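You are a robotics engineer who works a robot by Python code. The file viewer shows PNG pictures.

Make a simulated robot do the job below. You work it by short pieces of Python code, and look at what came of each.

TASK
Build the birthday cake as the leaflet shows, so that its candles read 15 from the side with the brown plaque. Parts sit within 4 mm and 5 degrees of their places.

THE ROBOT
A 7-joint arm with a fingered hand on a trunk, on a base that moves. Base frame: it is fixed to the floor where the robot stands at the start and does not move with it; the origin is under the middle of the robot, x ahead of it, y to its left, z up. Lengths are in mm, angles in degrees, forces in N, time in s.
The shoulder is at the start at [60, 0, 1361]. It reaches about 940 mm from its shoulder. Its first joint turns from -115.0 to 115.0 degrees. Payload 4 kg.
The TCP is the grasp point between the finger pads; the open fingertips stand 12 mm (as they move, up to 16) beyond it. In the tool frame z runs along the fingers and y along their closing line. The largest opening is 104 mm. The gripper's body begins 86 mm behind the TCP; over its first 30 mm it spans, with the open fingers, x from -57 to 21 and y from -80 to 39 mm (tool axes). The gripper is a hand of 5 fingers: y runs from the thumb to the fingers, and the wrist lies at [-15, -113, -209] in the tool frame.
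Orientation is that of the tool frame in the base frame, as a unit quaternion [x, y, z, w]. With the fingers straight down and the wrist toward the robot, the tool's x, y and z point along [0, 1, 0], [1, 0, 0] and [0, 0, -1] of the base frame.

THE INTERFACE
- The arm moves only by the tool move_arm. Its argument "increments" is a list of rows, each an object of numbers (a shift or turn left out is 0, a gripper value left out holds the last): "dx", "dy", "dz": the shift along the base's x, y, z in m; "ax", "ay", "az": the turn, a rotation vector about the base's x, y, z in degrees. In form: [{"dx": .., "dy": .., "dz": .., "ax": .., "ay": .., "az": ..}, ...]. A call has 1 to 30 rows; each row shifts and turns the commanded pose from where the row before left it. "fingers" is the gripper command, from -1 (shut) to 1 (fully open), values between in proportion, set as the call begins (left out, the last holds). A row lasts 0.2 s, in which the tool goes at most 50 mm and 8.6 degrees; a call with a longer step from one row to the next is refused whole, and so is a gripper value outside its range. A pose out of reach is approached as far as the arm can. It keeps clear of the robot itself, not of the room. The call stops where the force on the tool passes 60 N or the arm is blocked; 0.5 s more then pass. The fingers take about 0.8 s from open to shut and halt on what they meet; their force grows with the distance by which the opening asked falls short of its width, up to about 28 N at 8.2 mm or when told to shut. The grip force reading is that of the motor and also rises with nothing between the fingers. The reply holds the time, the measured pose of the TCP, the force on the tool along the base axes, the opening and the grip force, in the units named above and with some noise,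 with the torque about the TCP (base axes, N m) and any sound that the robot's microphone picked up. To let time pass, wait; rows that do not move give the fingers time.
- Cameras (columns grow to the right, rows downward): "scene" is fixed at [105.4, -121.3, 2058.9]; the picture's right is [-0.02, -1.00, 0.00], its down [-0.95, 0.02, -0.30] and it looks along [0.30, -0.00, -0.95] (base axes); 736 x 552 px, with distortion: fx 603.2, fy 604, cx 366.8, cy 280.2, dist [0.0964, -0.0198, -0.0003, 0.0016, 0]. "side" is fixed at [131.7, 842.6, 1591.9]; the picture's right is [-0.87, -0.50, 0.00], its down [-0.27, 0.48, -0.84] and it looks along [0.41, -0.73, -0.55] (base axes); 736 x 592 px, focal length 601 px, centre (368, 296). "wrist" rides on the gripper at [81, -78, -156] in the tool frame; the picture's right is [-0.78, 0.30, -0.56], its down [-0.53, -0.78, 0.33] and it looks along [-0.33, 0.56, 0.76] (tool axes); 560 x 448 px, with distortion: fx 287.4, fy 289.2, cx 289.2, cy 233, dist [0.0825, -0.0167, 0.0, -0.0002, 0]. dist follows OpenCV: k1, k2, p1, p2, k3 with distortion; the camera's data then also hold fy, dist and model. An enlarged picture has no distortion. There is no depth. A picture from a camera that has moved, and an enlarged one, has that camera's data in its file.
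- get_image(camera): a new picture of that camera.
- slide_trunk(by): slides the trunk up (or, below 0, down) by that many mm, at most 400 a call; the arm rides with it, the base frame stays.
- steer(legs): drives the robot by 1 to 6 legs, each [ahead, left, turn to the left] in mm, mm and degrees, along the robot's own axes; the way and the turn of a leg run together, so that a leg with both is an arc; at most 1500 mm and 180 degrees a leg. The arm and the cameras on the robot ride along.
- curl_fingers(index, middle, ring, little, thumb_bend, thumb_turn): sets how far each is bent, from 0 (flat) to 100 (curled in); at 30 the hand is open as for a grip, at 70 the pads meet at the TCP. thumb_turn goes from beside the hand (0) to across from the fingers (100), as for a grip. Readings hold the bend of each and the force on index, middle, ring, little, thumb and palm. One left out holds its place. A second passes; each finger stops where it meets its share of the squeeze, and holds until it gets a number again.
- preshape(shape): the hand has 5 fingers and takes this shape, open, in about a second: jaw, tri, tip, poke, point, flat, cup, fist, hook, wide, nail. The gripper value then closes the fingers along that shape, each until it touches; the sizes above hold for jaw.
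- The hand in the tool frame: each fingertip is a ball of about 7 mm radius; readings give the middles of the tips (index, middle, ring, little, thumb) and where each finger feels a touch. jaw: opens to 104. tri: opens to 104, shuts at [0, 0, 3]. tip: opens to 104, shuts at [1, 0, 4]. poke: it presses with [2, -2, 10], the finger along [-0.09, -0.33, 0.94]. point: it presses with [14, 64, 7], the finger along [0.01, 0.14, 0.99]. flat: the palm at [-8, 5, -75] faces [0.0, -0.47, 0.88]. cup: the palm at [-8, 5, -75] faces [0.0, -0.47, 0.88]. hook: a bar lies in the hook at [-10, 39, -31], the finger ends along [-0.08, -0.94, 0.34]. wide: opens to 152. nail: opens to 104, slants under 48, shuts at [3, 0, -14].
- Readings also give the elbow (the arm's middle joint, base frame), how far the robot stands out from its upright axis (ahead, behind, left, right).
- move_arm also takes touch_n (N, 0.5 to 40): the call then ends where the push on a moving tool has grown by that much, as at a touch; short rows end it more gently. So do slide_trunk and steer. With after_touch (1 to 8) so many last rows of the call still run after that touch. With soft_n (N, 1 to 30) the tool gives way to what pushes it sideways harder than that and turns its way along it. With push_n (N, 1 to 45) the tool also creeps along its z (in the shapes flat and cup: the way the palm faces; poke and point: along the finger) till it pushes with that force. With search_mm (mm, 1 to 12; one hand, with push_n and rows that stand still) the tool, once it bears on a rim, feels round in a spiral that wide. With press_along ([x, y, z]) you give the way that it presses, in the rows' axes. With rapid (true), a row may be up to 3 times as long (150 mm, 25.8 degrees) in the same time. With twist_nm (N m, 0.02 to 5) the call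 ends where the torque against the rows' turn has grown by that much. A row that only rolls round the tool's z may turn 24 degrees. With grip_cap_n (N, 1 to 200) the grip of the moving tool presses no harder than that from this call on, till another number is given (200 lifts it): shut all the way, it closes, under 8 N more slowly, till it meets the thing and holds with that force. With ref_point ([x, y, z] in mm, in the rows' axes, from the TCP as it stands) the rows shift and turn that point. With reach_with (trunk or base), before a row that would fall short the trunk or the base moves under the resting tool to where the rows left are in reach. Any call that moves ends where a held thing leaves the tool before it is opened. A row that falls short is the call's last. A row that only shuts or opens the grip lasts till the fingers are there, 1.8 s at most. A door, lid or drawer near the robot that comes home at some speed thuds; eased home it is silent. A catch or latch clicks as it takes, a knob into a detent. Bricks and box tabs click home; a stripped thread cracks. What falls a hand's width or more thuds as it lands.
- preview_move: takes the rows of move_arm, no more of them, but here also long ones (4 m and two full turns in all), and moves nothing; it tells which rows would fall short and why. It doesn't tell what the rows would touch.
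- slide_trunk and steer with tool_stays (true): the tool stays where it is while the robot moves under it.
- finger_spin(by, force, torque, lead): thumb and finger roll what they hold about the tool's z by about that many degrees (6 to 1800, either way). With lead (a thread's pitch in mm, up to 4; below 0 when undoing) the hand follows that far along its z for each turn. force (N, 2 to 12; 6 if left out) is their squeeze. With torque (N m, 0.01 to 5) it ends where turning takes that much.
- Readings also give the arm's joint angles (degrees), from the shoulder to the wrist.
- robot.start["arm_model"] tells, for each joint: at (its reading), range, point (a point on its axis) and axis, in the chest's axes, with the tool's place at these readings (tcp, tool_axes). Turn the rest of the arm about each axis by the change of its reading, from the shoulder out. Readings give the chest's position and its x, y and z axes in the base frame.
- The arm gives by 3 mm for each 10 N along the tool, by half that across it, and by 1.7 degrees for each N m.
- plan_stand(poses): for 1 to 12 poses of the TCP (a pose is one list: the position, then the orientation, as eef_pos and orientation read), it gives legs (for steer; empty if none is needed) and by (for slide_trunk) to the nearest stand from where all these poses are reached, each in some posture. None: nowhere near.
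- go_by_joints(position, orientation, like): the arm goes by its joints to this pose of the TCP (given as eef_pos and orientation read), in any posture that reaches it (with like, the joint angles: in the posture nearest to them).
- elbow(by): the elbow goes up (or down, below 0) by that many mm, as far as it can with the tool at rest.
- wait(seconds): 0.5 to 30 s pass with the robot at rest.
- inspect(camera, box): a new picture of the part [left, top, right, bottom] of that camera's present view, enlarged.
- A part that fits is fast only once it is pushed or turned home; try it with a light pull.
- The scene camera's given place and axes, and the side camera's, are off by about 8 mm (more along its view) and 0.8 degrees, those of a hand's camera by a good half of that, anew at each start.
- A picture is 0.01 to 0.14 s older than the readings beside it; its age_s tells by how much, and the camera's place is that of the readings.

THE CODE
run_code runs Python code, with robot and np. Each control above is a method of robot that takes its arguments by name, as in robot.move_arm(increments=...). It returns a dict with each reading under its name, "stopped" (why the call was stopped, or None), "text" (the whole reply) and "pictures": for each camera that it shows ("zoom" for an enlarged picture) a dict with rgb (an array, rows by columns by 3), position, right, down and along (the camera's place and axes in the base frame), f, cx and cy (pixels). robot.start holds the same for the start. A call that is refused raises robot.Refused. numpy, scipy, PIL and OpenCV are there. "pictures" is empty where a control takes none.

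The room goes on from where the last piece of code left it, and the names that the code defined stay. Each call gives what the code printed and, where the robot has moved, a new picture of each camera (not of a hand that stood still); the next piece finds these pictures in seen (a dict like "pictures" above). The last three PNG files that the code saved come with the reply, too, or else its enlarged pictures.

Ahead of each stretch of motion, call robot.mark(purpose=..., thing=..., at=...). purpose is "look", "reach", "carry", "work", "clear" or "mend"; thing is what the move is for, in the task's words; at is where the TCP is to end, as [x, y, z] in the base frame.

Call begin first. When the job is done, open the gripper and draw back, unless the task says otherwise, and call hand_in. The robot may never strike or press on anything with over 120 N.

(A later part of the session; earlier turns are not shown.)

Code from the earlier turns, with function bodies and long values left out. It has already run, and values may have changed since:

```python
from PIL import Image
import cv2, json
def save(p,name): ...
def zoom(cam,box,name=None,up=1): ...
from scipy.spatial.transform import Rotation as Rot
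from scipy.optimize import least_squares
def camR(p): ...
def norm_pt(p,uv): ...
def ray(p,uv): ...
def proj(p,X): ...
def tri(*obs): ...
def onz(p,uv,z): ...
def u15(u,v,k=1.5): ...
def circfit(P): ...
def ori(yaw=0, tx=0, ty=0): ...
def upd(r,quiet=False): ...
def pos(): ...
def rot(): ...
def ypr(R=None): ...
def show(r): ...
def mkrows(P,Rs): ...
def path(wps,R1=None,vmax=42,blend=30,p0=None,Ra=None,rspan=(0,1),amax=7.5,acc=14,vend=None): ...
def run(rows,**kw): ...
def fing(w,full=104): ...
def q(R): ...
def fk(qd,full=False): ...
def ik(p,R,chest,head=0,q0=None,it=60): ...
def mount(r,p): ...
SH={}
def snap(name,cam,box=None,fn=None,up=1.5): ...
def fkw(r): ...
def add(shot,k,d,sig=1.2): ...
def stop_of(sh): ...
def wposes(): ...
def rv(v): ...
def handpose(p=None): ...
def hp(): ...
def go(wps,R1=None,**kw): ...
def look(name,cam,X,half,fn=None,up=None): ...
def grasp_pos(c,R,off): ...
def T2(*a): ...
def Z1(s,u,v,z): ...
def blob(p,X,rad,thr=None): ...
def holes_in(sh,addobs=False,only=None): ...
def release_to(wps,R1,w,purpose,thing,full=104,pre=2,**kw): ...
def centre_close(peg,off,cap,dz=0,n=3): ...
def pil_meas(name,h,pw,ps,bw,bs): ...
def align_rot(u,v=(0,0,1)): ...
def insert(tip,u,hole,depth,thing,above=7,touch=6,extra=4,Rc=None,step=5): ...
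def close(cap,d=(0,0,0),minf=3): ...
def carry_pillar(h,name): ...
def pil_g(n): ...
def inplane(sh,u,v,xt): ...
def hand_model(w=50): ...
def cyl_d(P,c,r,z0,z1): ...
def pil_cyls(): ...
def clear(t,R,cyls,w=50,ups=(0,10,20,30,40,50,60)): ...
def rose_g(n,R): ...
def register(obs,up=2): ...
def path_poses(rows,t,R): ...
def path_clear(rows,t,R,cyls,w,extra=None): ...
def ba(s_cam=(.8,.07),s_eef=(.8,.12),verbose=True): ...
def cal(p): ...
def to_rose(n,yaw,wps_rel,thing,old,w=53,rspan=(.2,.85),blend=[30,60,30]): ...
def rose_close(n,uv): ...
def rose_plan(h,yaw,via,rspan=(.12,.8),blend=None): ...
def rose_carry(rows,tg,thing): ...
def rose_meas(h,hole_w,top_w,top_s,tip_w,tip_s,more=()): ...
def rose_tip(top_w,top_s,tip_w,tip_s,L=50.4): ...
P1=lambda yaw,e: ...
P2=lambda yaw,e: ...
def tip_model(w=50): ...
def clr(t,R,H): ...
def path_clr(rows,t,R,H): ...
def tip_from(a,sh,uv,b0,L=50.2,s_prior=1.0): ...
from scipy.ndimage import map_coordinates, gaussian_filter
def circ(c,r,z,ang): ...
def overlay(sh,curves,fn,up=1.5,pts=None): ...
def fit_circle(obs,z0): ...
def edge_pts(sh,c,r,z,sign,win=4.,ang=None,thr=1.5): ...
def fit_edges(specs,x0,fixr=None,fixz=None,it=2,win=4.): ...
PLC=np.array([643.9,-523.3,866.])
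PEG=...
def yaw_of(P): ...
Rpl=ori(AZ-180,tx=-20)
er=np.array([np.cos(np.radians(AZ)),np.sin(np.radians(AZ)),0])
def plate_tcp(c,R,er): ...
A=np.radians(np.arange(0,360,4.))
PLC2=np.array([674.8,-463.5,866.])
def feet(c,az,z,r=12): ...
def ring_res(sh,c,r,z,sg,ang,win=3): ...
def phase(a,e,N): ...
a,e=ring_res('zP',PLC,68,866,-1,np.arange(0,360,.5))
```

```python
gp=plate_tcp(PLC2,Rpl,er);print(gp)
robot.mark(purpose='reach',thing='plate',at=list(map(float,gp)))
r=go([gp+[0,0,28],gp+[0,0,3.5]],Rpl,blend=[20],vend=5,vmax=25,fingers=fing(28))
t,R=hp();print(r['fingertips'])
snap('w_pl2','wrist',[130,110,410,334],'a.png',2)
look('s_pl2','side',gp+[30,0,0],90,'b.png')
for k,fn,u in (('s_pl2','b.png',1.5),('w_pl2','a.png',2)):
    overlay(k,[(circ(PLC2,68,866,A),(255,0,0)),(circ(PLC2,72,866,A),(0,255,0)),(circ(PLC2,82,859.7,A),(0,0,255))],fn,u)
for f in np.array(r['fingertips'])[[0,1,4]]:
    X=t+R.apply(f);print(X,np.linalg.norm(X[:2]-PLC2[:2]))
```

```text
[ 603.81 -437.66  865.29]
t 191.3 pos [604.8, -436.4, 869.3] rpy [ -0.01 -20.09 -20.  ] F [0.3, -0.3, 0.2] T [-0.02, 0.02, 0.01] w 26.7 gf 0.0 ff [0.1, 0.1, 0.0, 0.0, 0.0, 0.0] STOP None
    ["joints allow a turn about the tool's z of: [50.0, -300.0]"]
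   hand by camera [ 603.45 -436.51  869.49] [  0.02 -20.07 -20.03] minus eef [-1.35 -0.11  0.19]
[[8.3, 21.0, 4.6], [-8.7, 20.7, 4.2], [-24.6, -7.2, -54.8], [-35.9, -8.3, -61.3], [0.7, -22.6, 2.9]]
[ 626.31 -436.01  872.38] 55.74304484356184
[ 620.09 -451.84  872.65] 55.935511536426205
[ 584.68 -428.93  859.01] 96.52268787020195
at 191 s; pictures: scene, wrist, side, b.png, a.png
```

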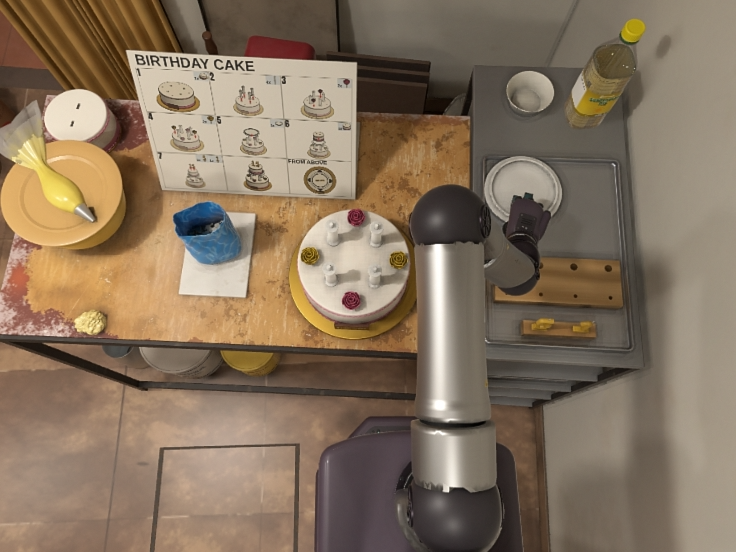

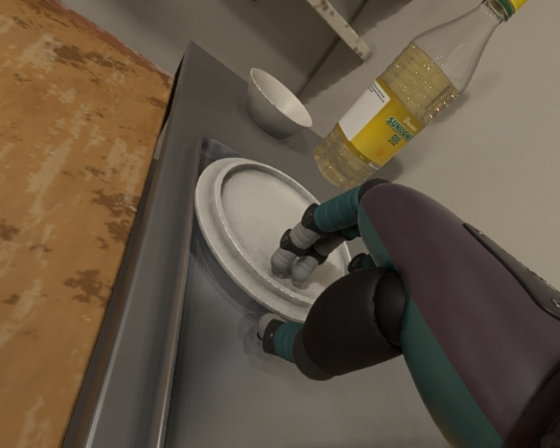

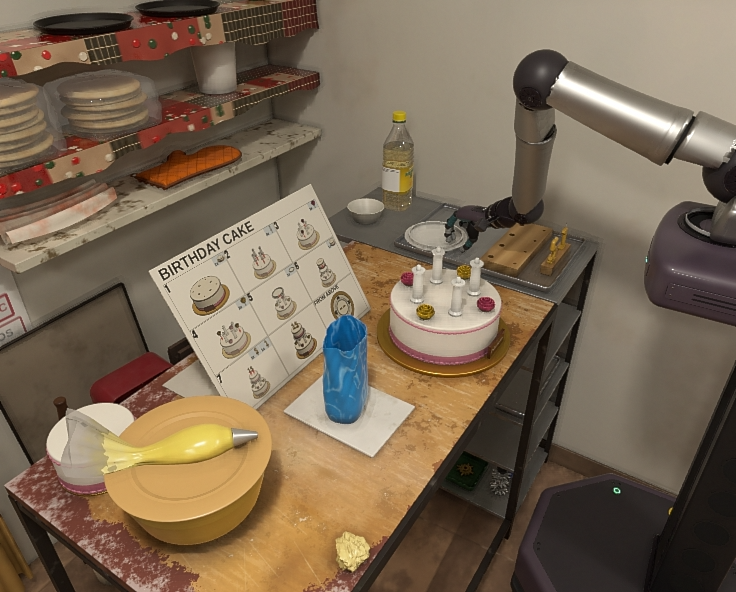

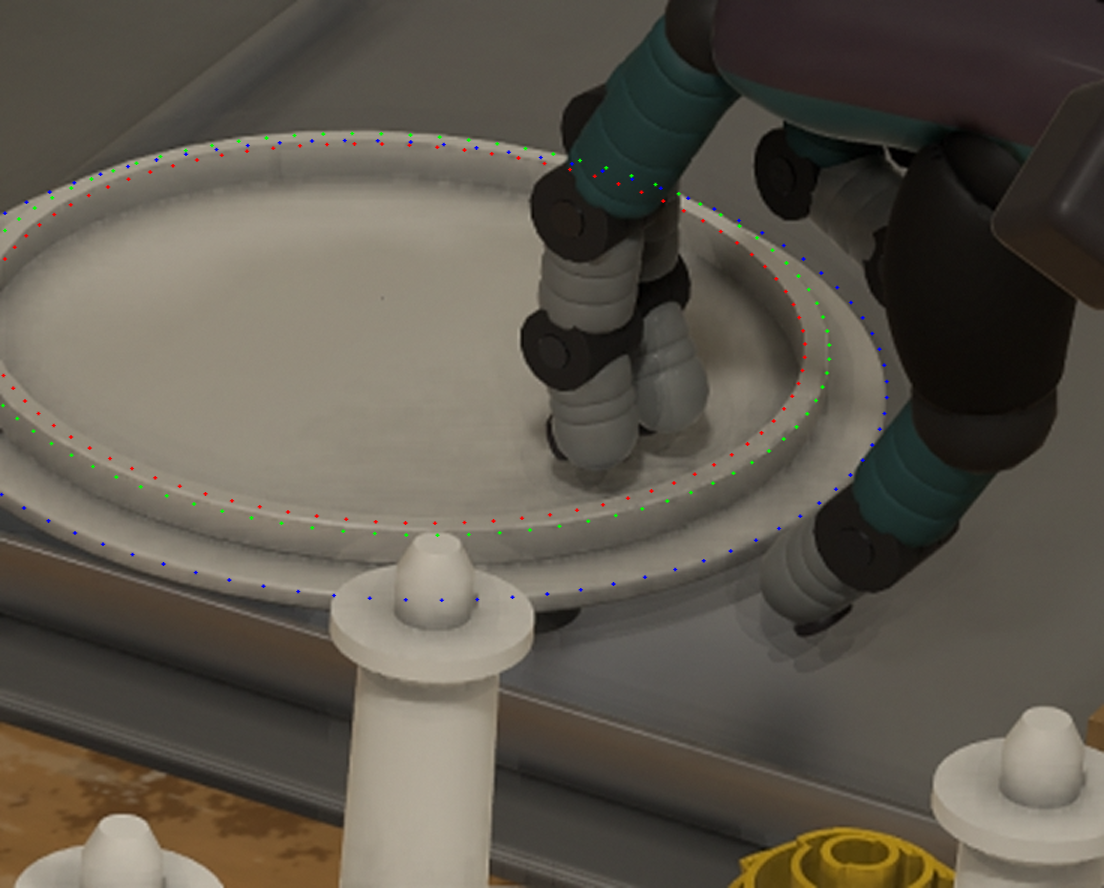

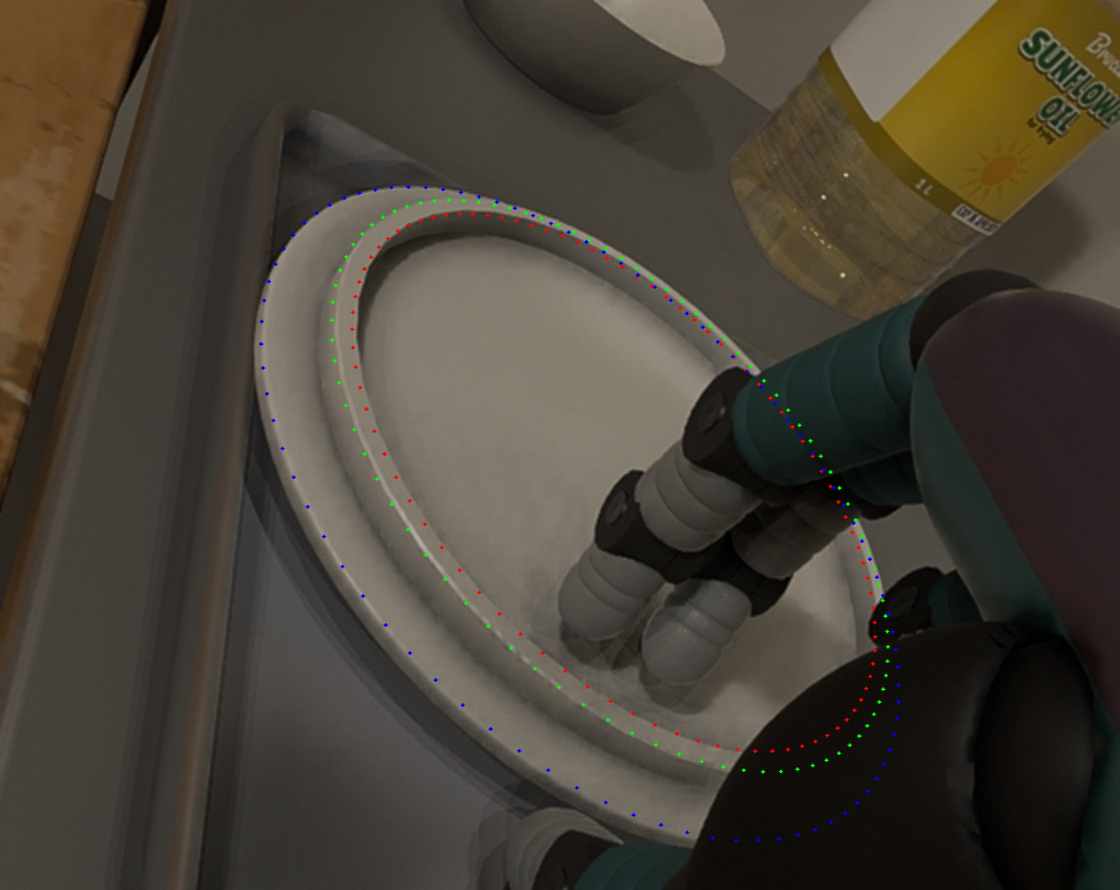

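```python
d=gp-t
r=run([dict(dx=d[0]/1000,dy=d[1]/1000,dz=(d[2]+.2)/1000)])
r=close(20)
t,R=hp()
robot.mark(purpose='carry',thing='plate',at=list(map(float,plate_tcp(np.array([493.85,-100.26,1028]),Rpl,er))))
r=run([dict(dz=.004),dict(dz=.008),dict(dz=.012),dict(dz=.010),dict(dz=.006)])
t,R=hp();print(r['fingertips'])
snap('w_pl3','wrist',[130,110,410,334],'a.png',2)
look('s_pl3','side',PLC2+[0,0,35],115,'b.png')
look('z_pl3','scene',PLC2+[0,0,35],115,'c.png')
```

```text
t 191.9 pos [605.7, -437.7, 865.7] rpy [ -0.01 -20.09 -20.  ] F [-0.6, -0.2, 0.0] T [-0.01, 0.01, -0.04] w 26.5 gf 0.1 ff [0.0, 0.0, 0.0, 0.0, 0.0, 0.0] STOP None
    ["joints allow a turn about the tool's z of: [50.0, -300.0]"]
t 194.0 pos [605.9, -438.3, 868.1] rpy [ -0.09 -20.04 -20.09] F [-0.3, -1.5, 5.7] T [0.07, -0.01, -0.06] w 0.0 gf 19.5 ff [10.6, 0.0, 0.0, 0.1, 12.9, 0.0] STOP None
    ['mean force: [0.15, -0.61, 3.21]', 'touch: [[10.0, -1.4, 4.4], -, -, -, [1.8, -3.4, 5.5]]', "joints allow a turn about the tool's z of: [50.0, -300.0]"]
[[10.6, 2.0, 4.8], [-10.0, 0.4, 0.8], [-25.2, -7.1, -62.0], [-35.2, -7.4, -68.1], [1.6, -4.1, 0.0]]
   hand by camera [ 606.07 -437.92  866.9 ] [  0.03 -20.17 -20.07] minus eef [ 0.17  0.38 -1.2 ]
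t 195.3 pos [604.5, -437.8, 885.6] rpy [ -0.04 -19.93 -20.  ] F [0.6, -0.4, 0.4] T [0.0, 0.01, -0.03] w 0.0 gf 16.5 ff [0.1, 0.1, 0.0, 0.0, 0.0, 0.1] STOP stopped in row 5: the held thing left the tool; the commanded pose is now the measured one
    ["joints allow a turn about the tool's z of: [50.0, -340.0]", 'stopped in row 5: the held thing left the tool; the commanded pose is now the measured one']
   hand by camera [ 604.83 -436.85  884.66] [ -0.09 -19.94 -19.94] minus eef [ 0.33  0.95 -0.94]
[[9.3, 0.0, 3.3], [-7.8, -0.8, 2.1], [-24.7, -5.2, -63.6], [-37.5, -5.9, -68.6], [1.1, -3.9, 1.0]]
at 195 s; pictures: scene, wrist, side, a.png, b.png, c.png
```

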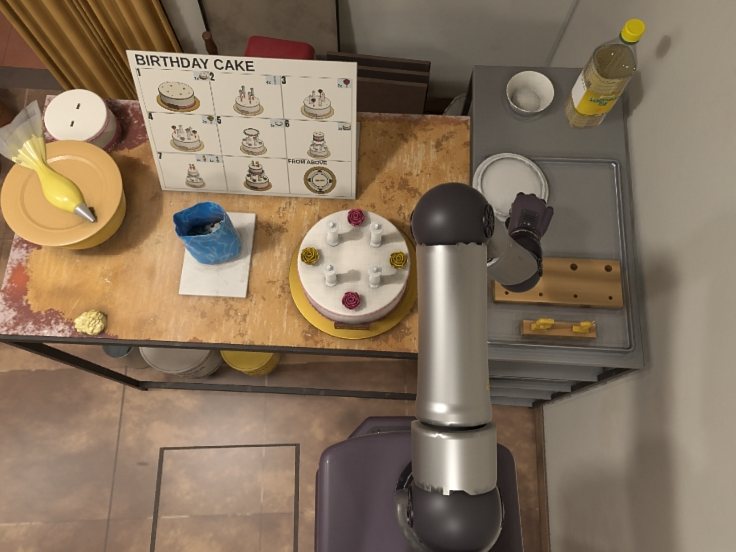

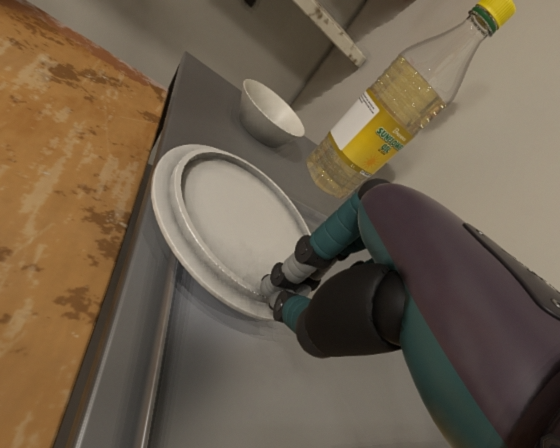

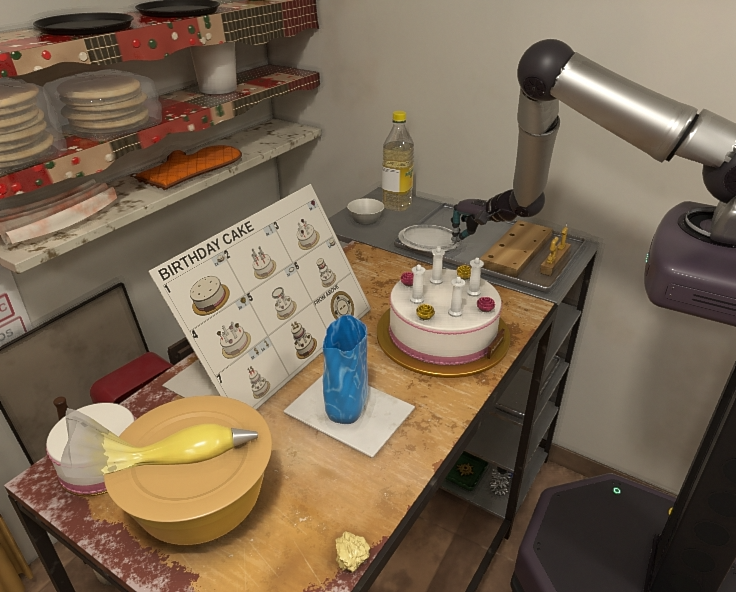

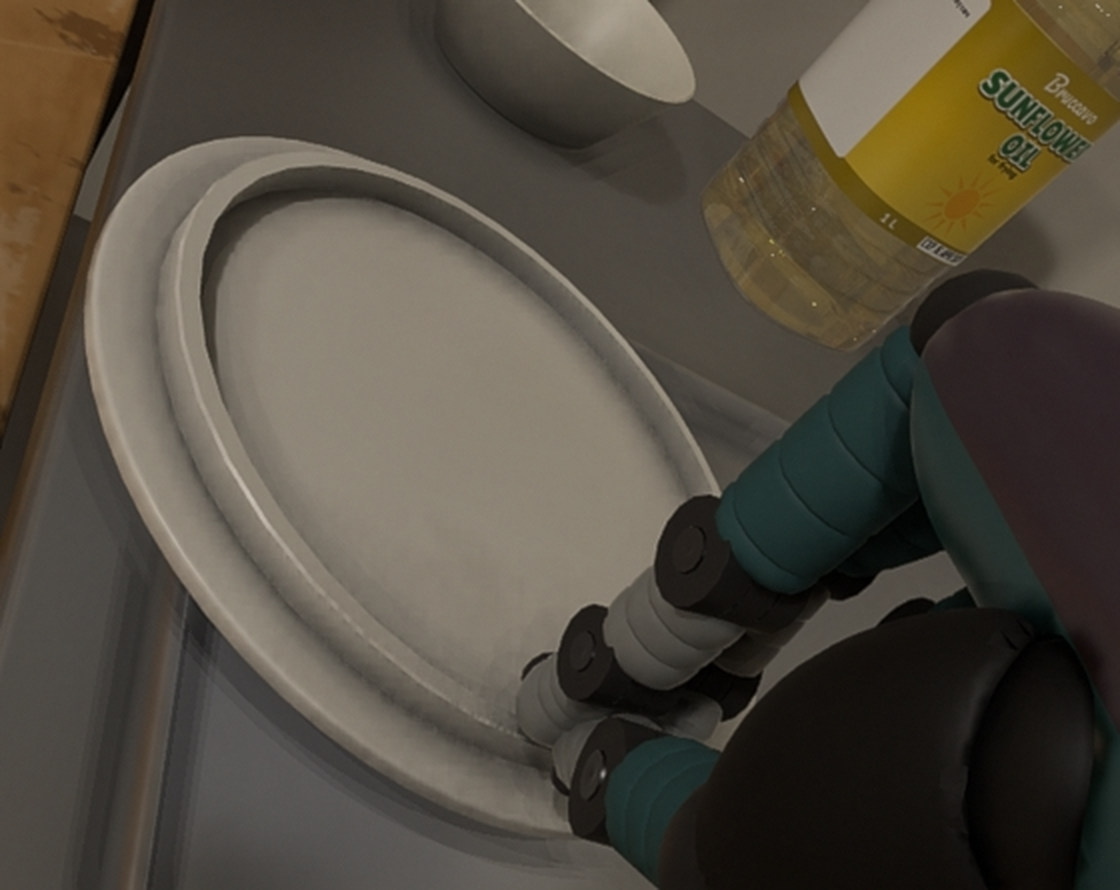

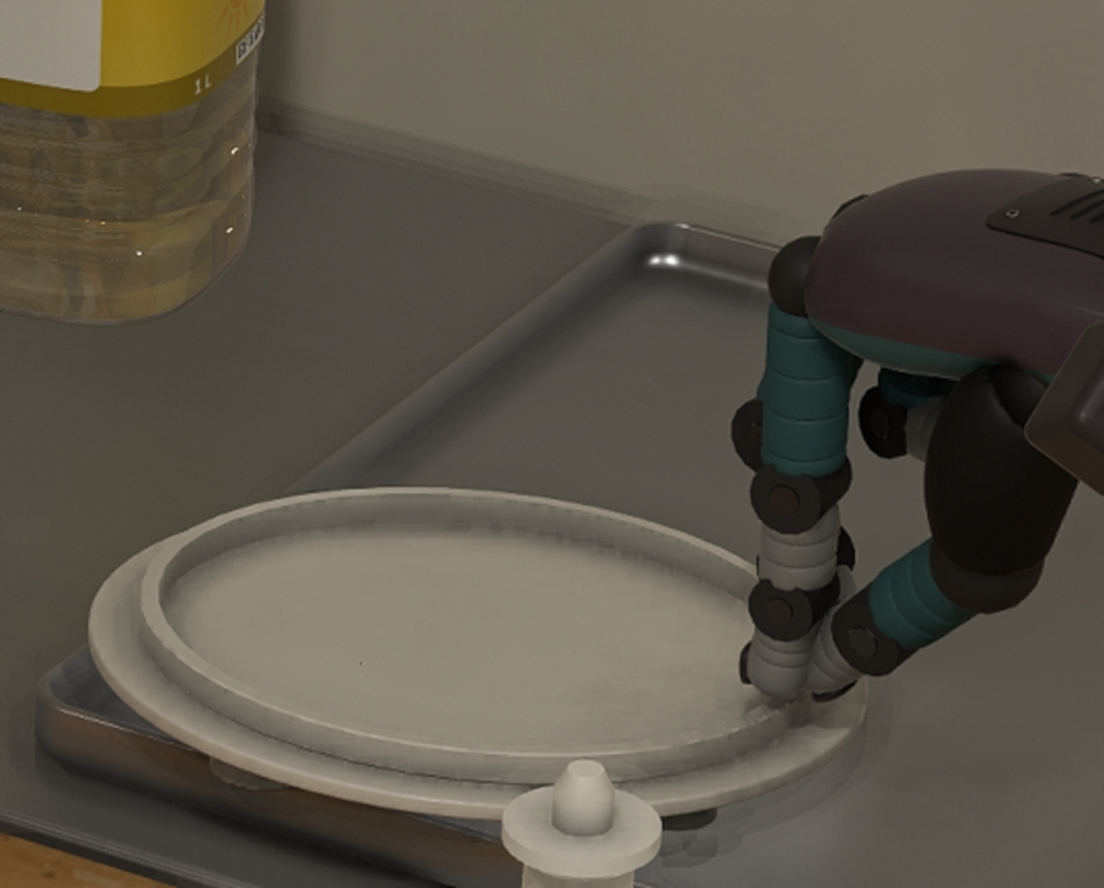

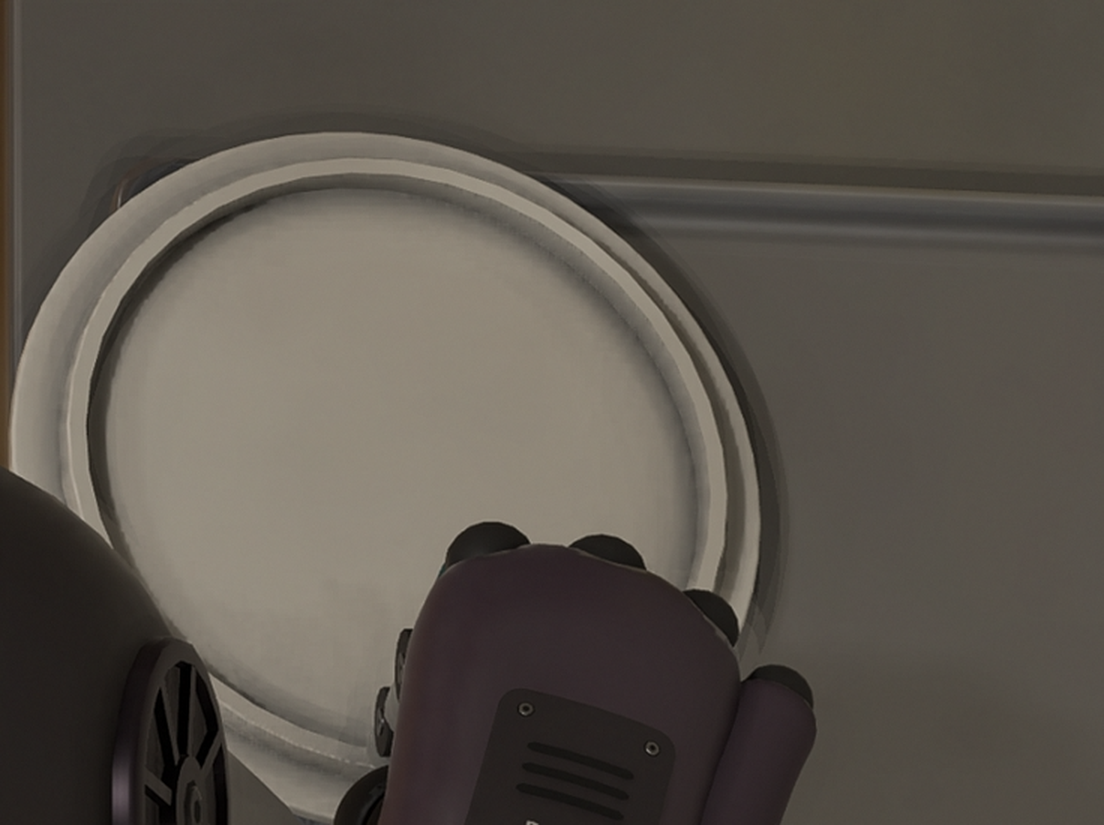

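```python
def circ3(c,Rp,r,h,ang): return np.array(c)+Rp.apply(np.stack([r*np.cos(ang),r*np.sin(ang),np.full(len(ang),h)],1))
def edge3(sh,c,Rp,r,h,sign,ang,win=4.,thr=1.5):
    p=cal(SH[sh]);g=gaussian_filter(p['rgb'].astype(float).mean(2),.8);ang=np.radians(ang)
    A_=proj(p,circ3(c,Rp,r,h,ang));T=proj(p,circ3(c,Rp,r,h,ang+.01))-A_;N=np.stack([T[:,1],-T[:,0]],1);N/=np.linalg.norm(N,axis=1)[:,None]
    N*=np.sign(((proj(p,circ3(c,Rp,r+1,h,ang))-A_)*N).sum(1))[:,None];s=np.arange(-win,win+.01,.25);out=[]
    for a_,n in zip(A_,N):
        if not(6<a_[0]<g.shape[1]-6 and 6<a_[1]<g.shape[0]-6): continue
        Q=a_+s[:,None]*n;v=map_coordinates(g,[Q[:,1],Q[:,0]],order=3,mode='nearest',prefilter=False);d=-np.gradient(v,s);d=np.abs(d) if sign==0 else d*sign
        i=np.argmax(d)
        if 0<i<len(s)-1 and d[i]>thr: out.append(Q[i])
    return out
def tiltR(x): return Rot.from_rotvec(np.radians([x[0],x[1],0]))
def solve3(obs,x0,fs=.3):
    """obs: (shot,[uv raw],r,h); x = centre(3), tilt about x,y (deg)"""
    O=[];D=[];RR=[];HH=[]
    for s,L,r_,h in obs:
        p=cal(SH[s])
        for q_ in L:
            o,d=ray(p,q_);O.append(o);D.append(d);RR.append(r_);HH.append(h)
    O,D,RR,HH=map(np.array,(O,D,RR,HH))
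    def f(x):
        Ri=tiltR(x[3:]).inv();o=Ri.apply(O-x[:3]);d=Ri.apply(D)
        P=o+d*((HH-o[:,2])/d[:,2])[:,None];rr=np.linalg.norm(P[:,:2],axis=1);u=P[:,:2]/rr[:,None]
        return (rr-RR)/np.sqrt(1+((u*d[:,:2]).sum(1)/d[:,2])**2)
    s=least_squares(f,x0,loss='soft_l1',f_scale=fs);return s.x,len(O),np.median(np.abs(s.fun)).round(2)
def man(s,L): return [u15(*q_,2 if SH[s]['cam']=='wrist' else 1.5) for q_ in L]
def fit3(specs,x,it=3,win=4.):
    for k in range(it):
        x,n,e=solve3([(s,edge3(s,x[:3],tiltR(x[3:]),r_,h,sg,np.arange(a0,a1,2.),win if k==0 else 2.5),r_,h) for s,r_,h,sg,a0,a1 in specs],x)
    print(x,n,e);return x
def show_plate(sh,x,fn,az=None):
    Rp=tiltR(x[3:]);cv=[(circ3(x[:3],Rp,68,0,A),(255,0,0)),(circ3(x[:3],Rp,72,0,A),(0,255,0)),(circ3(x[:3],Rp,82,-6.3,A),(0,0,255))]
    if az is not None:
        for a in np.radians(az+np.arange(4)*90): cv.append((circ3(x[:3]+Rp.apply([59.4*np.cos(a),59.4*np.sin(a),0]),Rp,11,-22,A[::4]),(255,255,0)))
    overlay(sh,cv,fn,2 if SH[sh]['cam']=='wrist' else 1.5)
x,n,e=solve3([('z_pl3',man('z_pl3',[(87,420),(350,173),(620,300),(710,510),(150,268),(250,705)]),68,0),
              ('s_pl3',man('s_pl3',[(158,600),(400,498),(620,522),(230,530),(500,752),(300,715)]),68,0),
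              ('w_pl3',man('w_pl3',[(202,290),(320,165),(500,245),(640,378),(235,450),(400,655)]),68,0)],[683,-440,872,0,0],2)
print(x,e)
XP=fit3([('z_pl3',68,0,-1,-100,120),('z_pl3',72,0,1,-100,0),('s_pl3',68,0,-1,250,400),('w_pl3',68,0,-1,-70,90)],x,win=6)
for k,fn in (('z_pl3','a.png'),('s_pl3','b.png'),('w_pl3','c.png')): show_plate(k,XP,fn,150)
```

```text
[ 678.83 -437.2   871.11    5.75   -0.27] 0.66
[ 679.77 -437.26  872.33    5.72    0.42] 275 0.16
at 195 s; pictures: a.png, b.png, c.png
```

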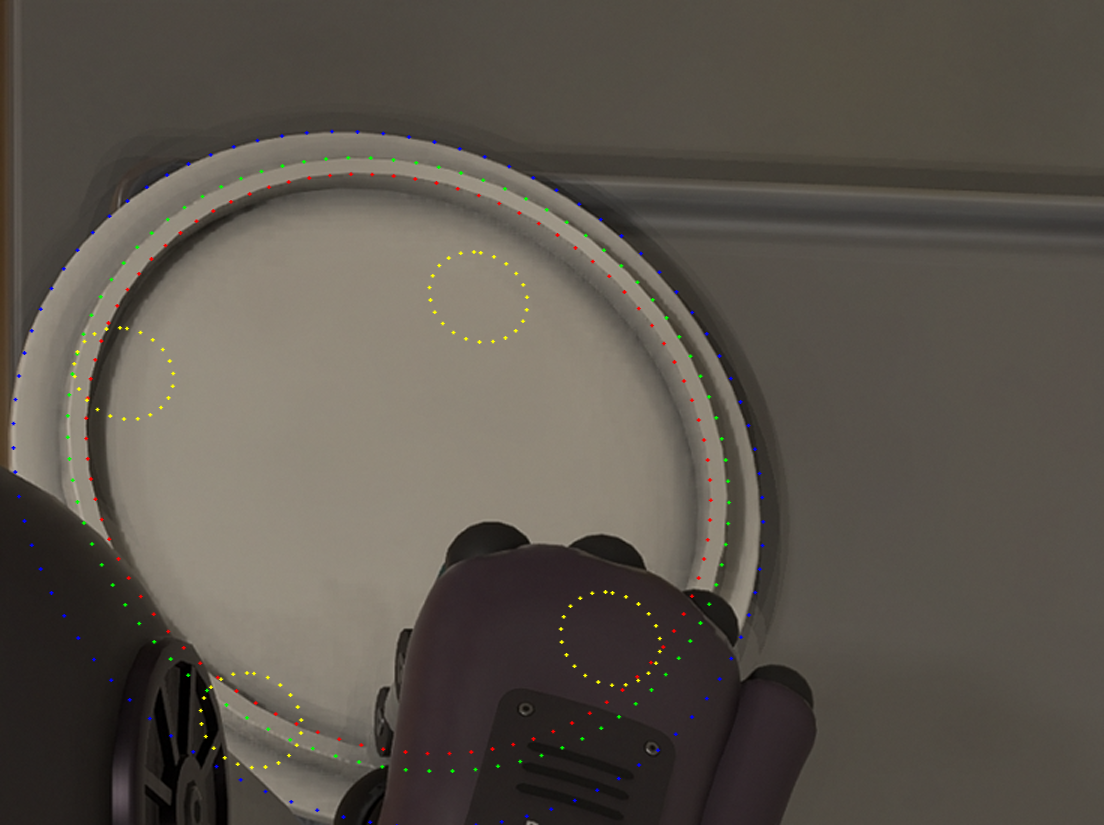

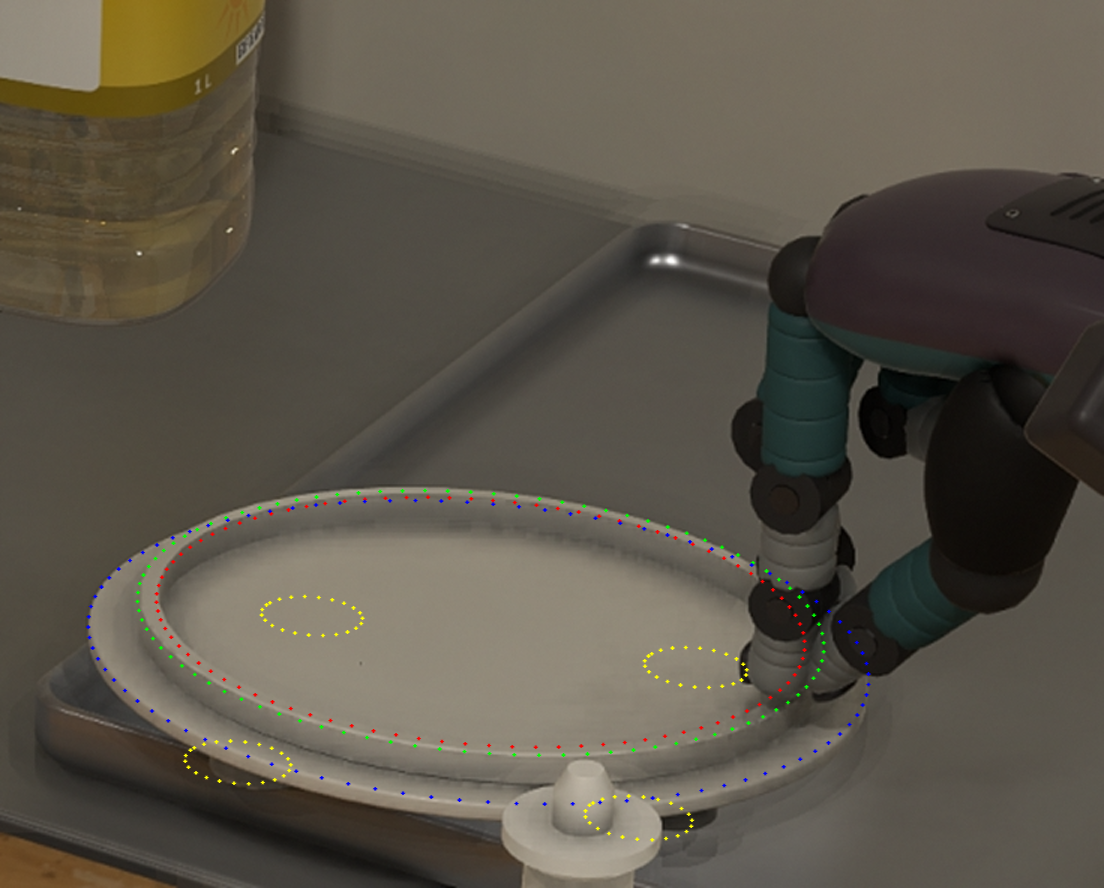

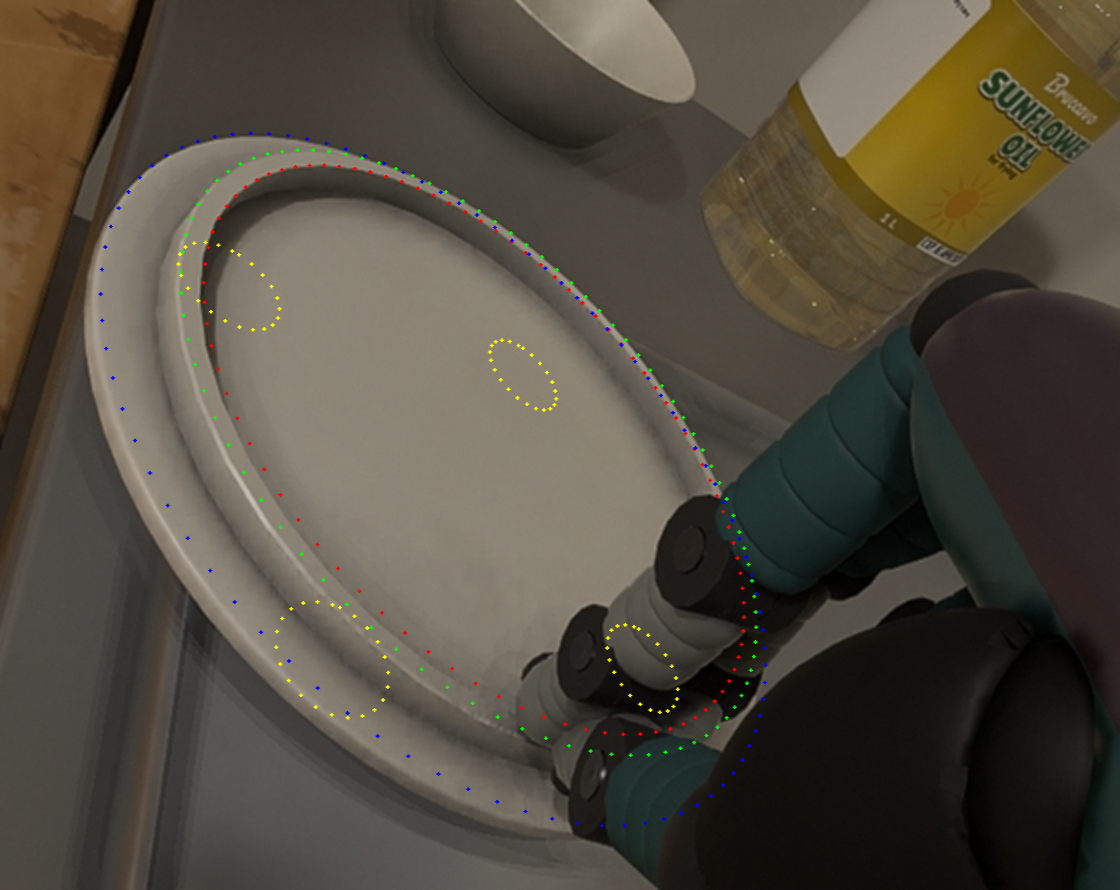

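```python
c=XP[:3]
look('s_pl4','side',c+[0,0,-8],100,'a.png')
look('z_pl4','scene',c,120,'b.png')
snap('w_pl4','wrist',[130,110,410,334],'c.png',2)
for k in ('s_pl4',):
    im=SH[k]['rgb'].astype(float);im=255*(im/im.max())**.6
    Image.fromarray(cv2.resize(im.astype(np.uint8),None,fx=1.5,fy=1.5,interpolation=cv2.INTER_CUBIC)).save('a.png')
```

```text
at 195 s; pictures: b.png, c.png, a.png
```

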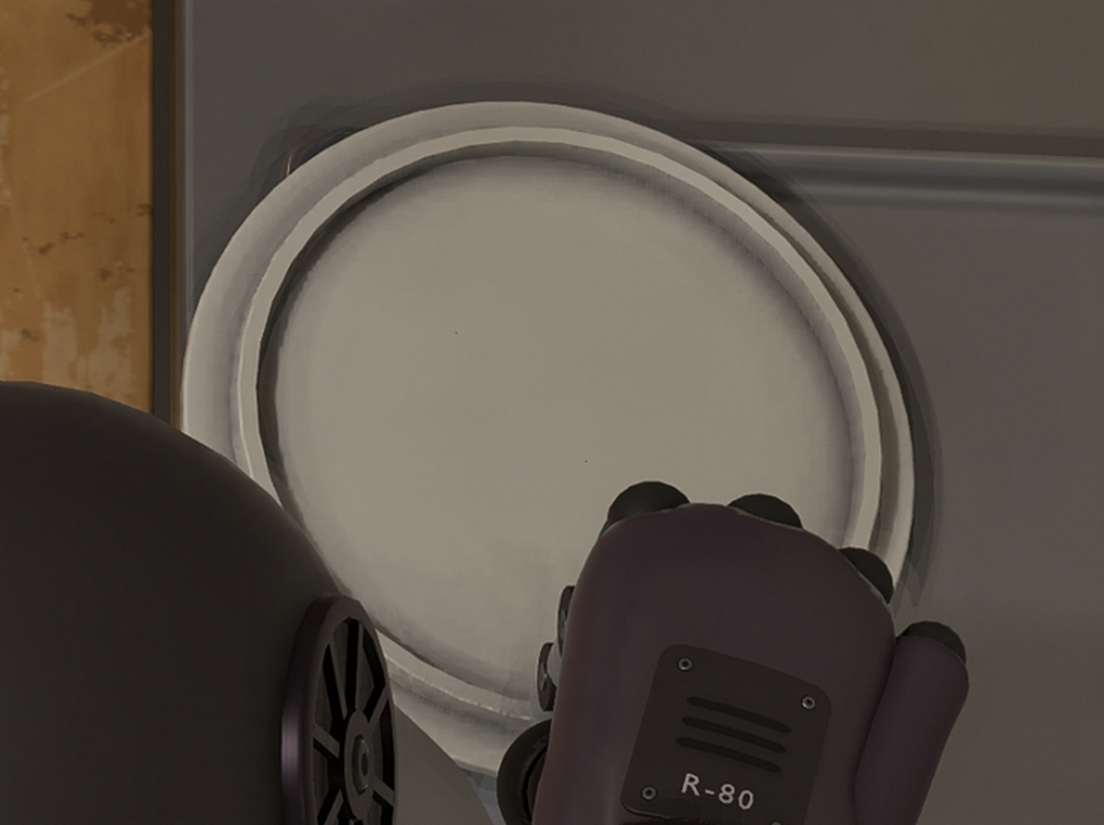

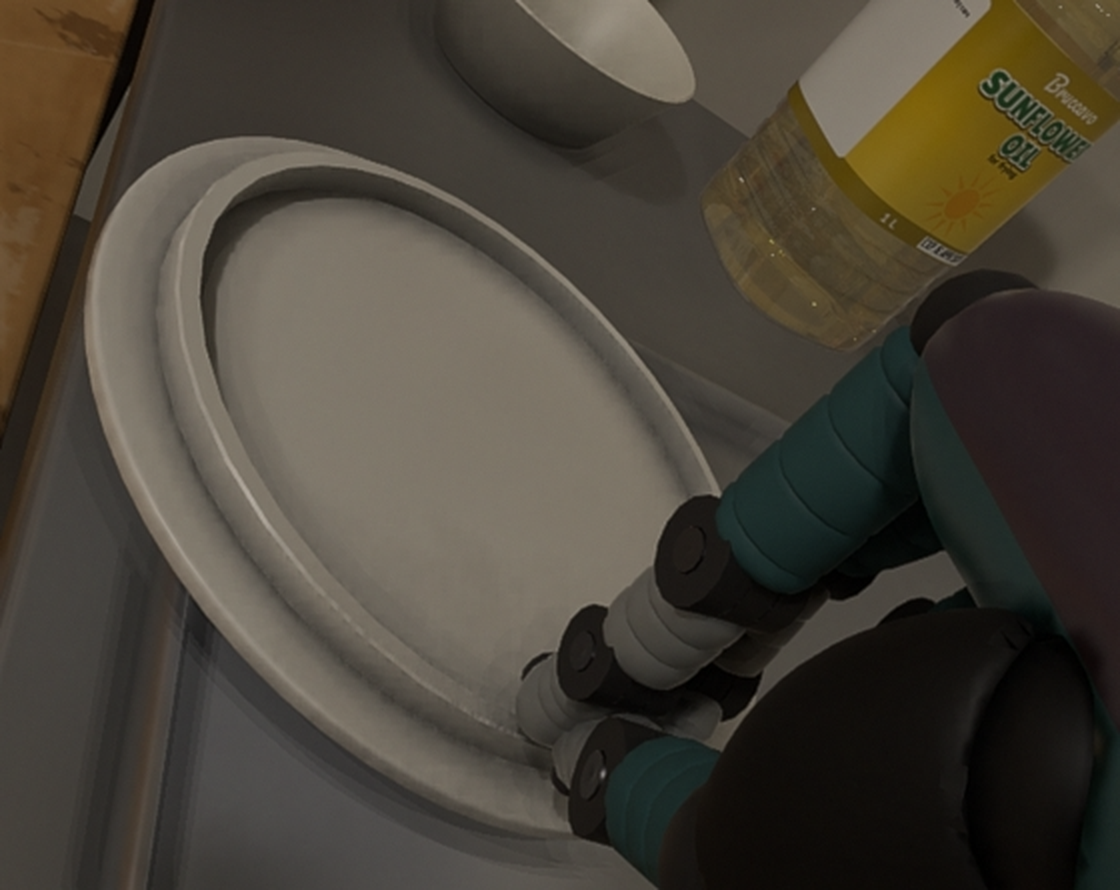

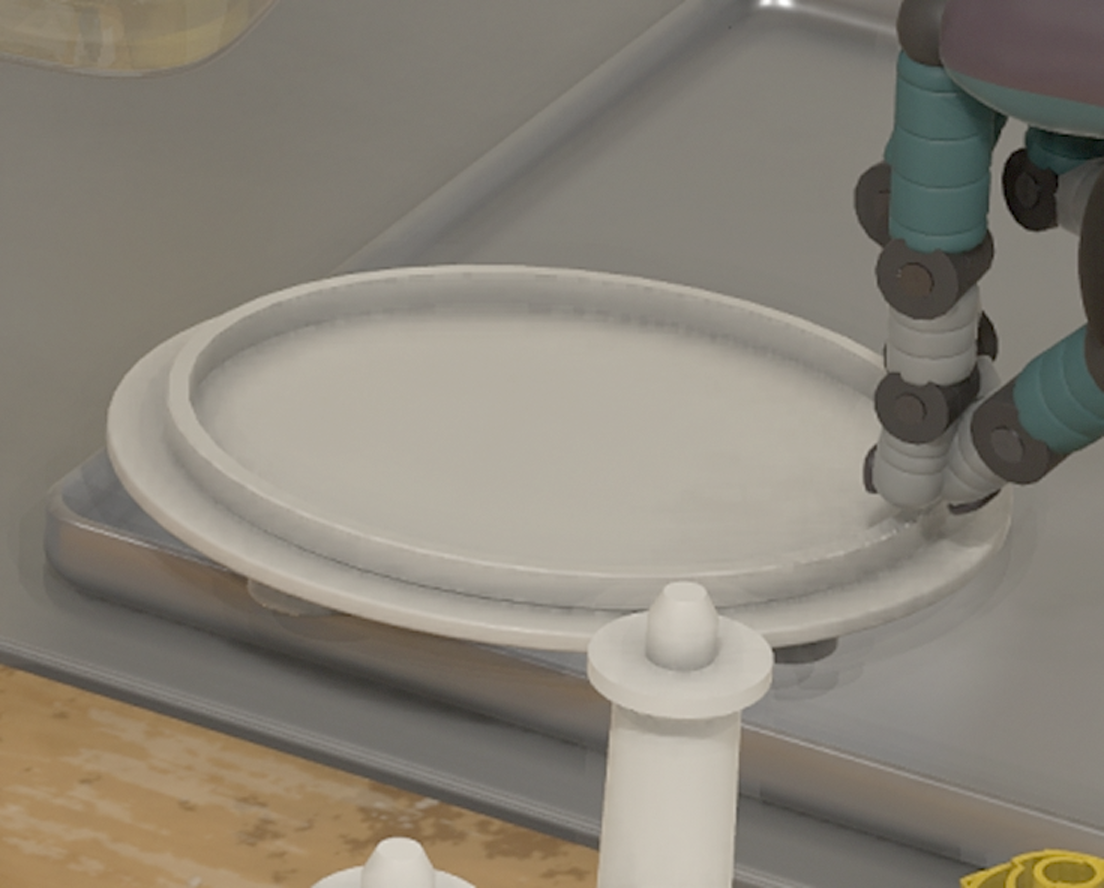

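```python
x0=np.array([678.8,-437.2,871.1,5.75,-.27])
XP=fit3([('z_pl4',68,0,-1,-100,180),('z_pl4',72,0,1,-100,-10),('s_pl4',68,0,-1,260,400),('s_pl4',72,0,1,265,335),('s_pl4',82,-10.3,1,60,125),('s_pl4',82,-10.3,1,160,185)],x0,win=5)
XP2=fit3([('w_pl4',68,0,-1,-70,90),('w_pl4',82,-10.3,1,70,170),('w_pl4',72,0,1,-80,-20)],x0,win=8);
def res3(sh,x,r,h,sg,ang,win=3):
    Rp=tiltR(x[3:]);pts=edge3(sh,x[:3],Rp,r,h,sg,ang,win);p=cal(SH[sh])
    R_=[ray(p,q_) for q_ in pts];o=Rp.inv().apply(np.array([a for a,b in R_])-x[:3]);d=Rp.inv().apply(np.array([b for a,b in R_]))
    P=o+d*((h-o[:,2])/d[:,2])[:,None];return np.arctan2(P[:,1],P[:,0]),np.linalg.norm(P[:,:2],axis=1)-r
print(phase(*res3('z_pl4',XP,68,0,-1,np.arange(-100,180,.5)),40))
for k,fn in (('z_pl4','a.png'),('s_pl4','b.png'),('w_pl4','c.png')): show_plate(k,XP,fn,154)
```

```text
[ 679.2  -437.03  873.03    5.92   -0.28] 304 0.13
[ 679.33 -436.97  871.61    5.75   -0.41] 159 0.02
(np.float64(0.086), np.float64(4.3), array([-0.11,  0.15, -0.05]), np.float64(0.031))
at 195 s; pictures: a.png, b.png, c.png
```

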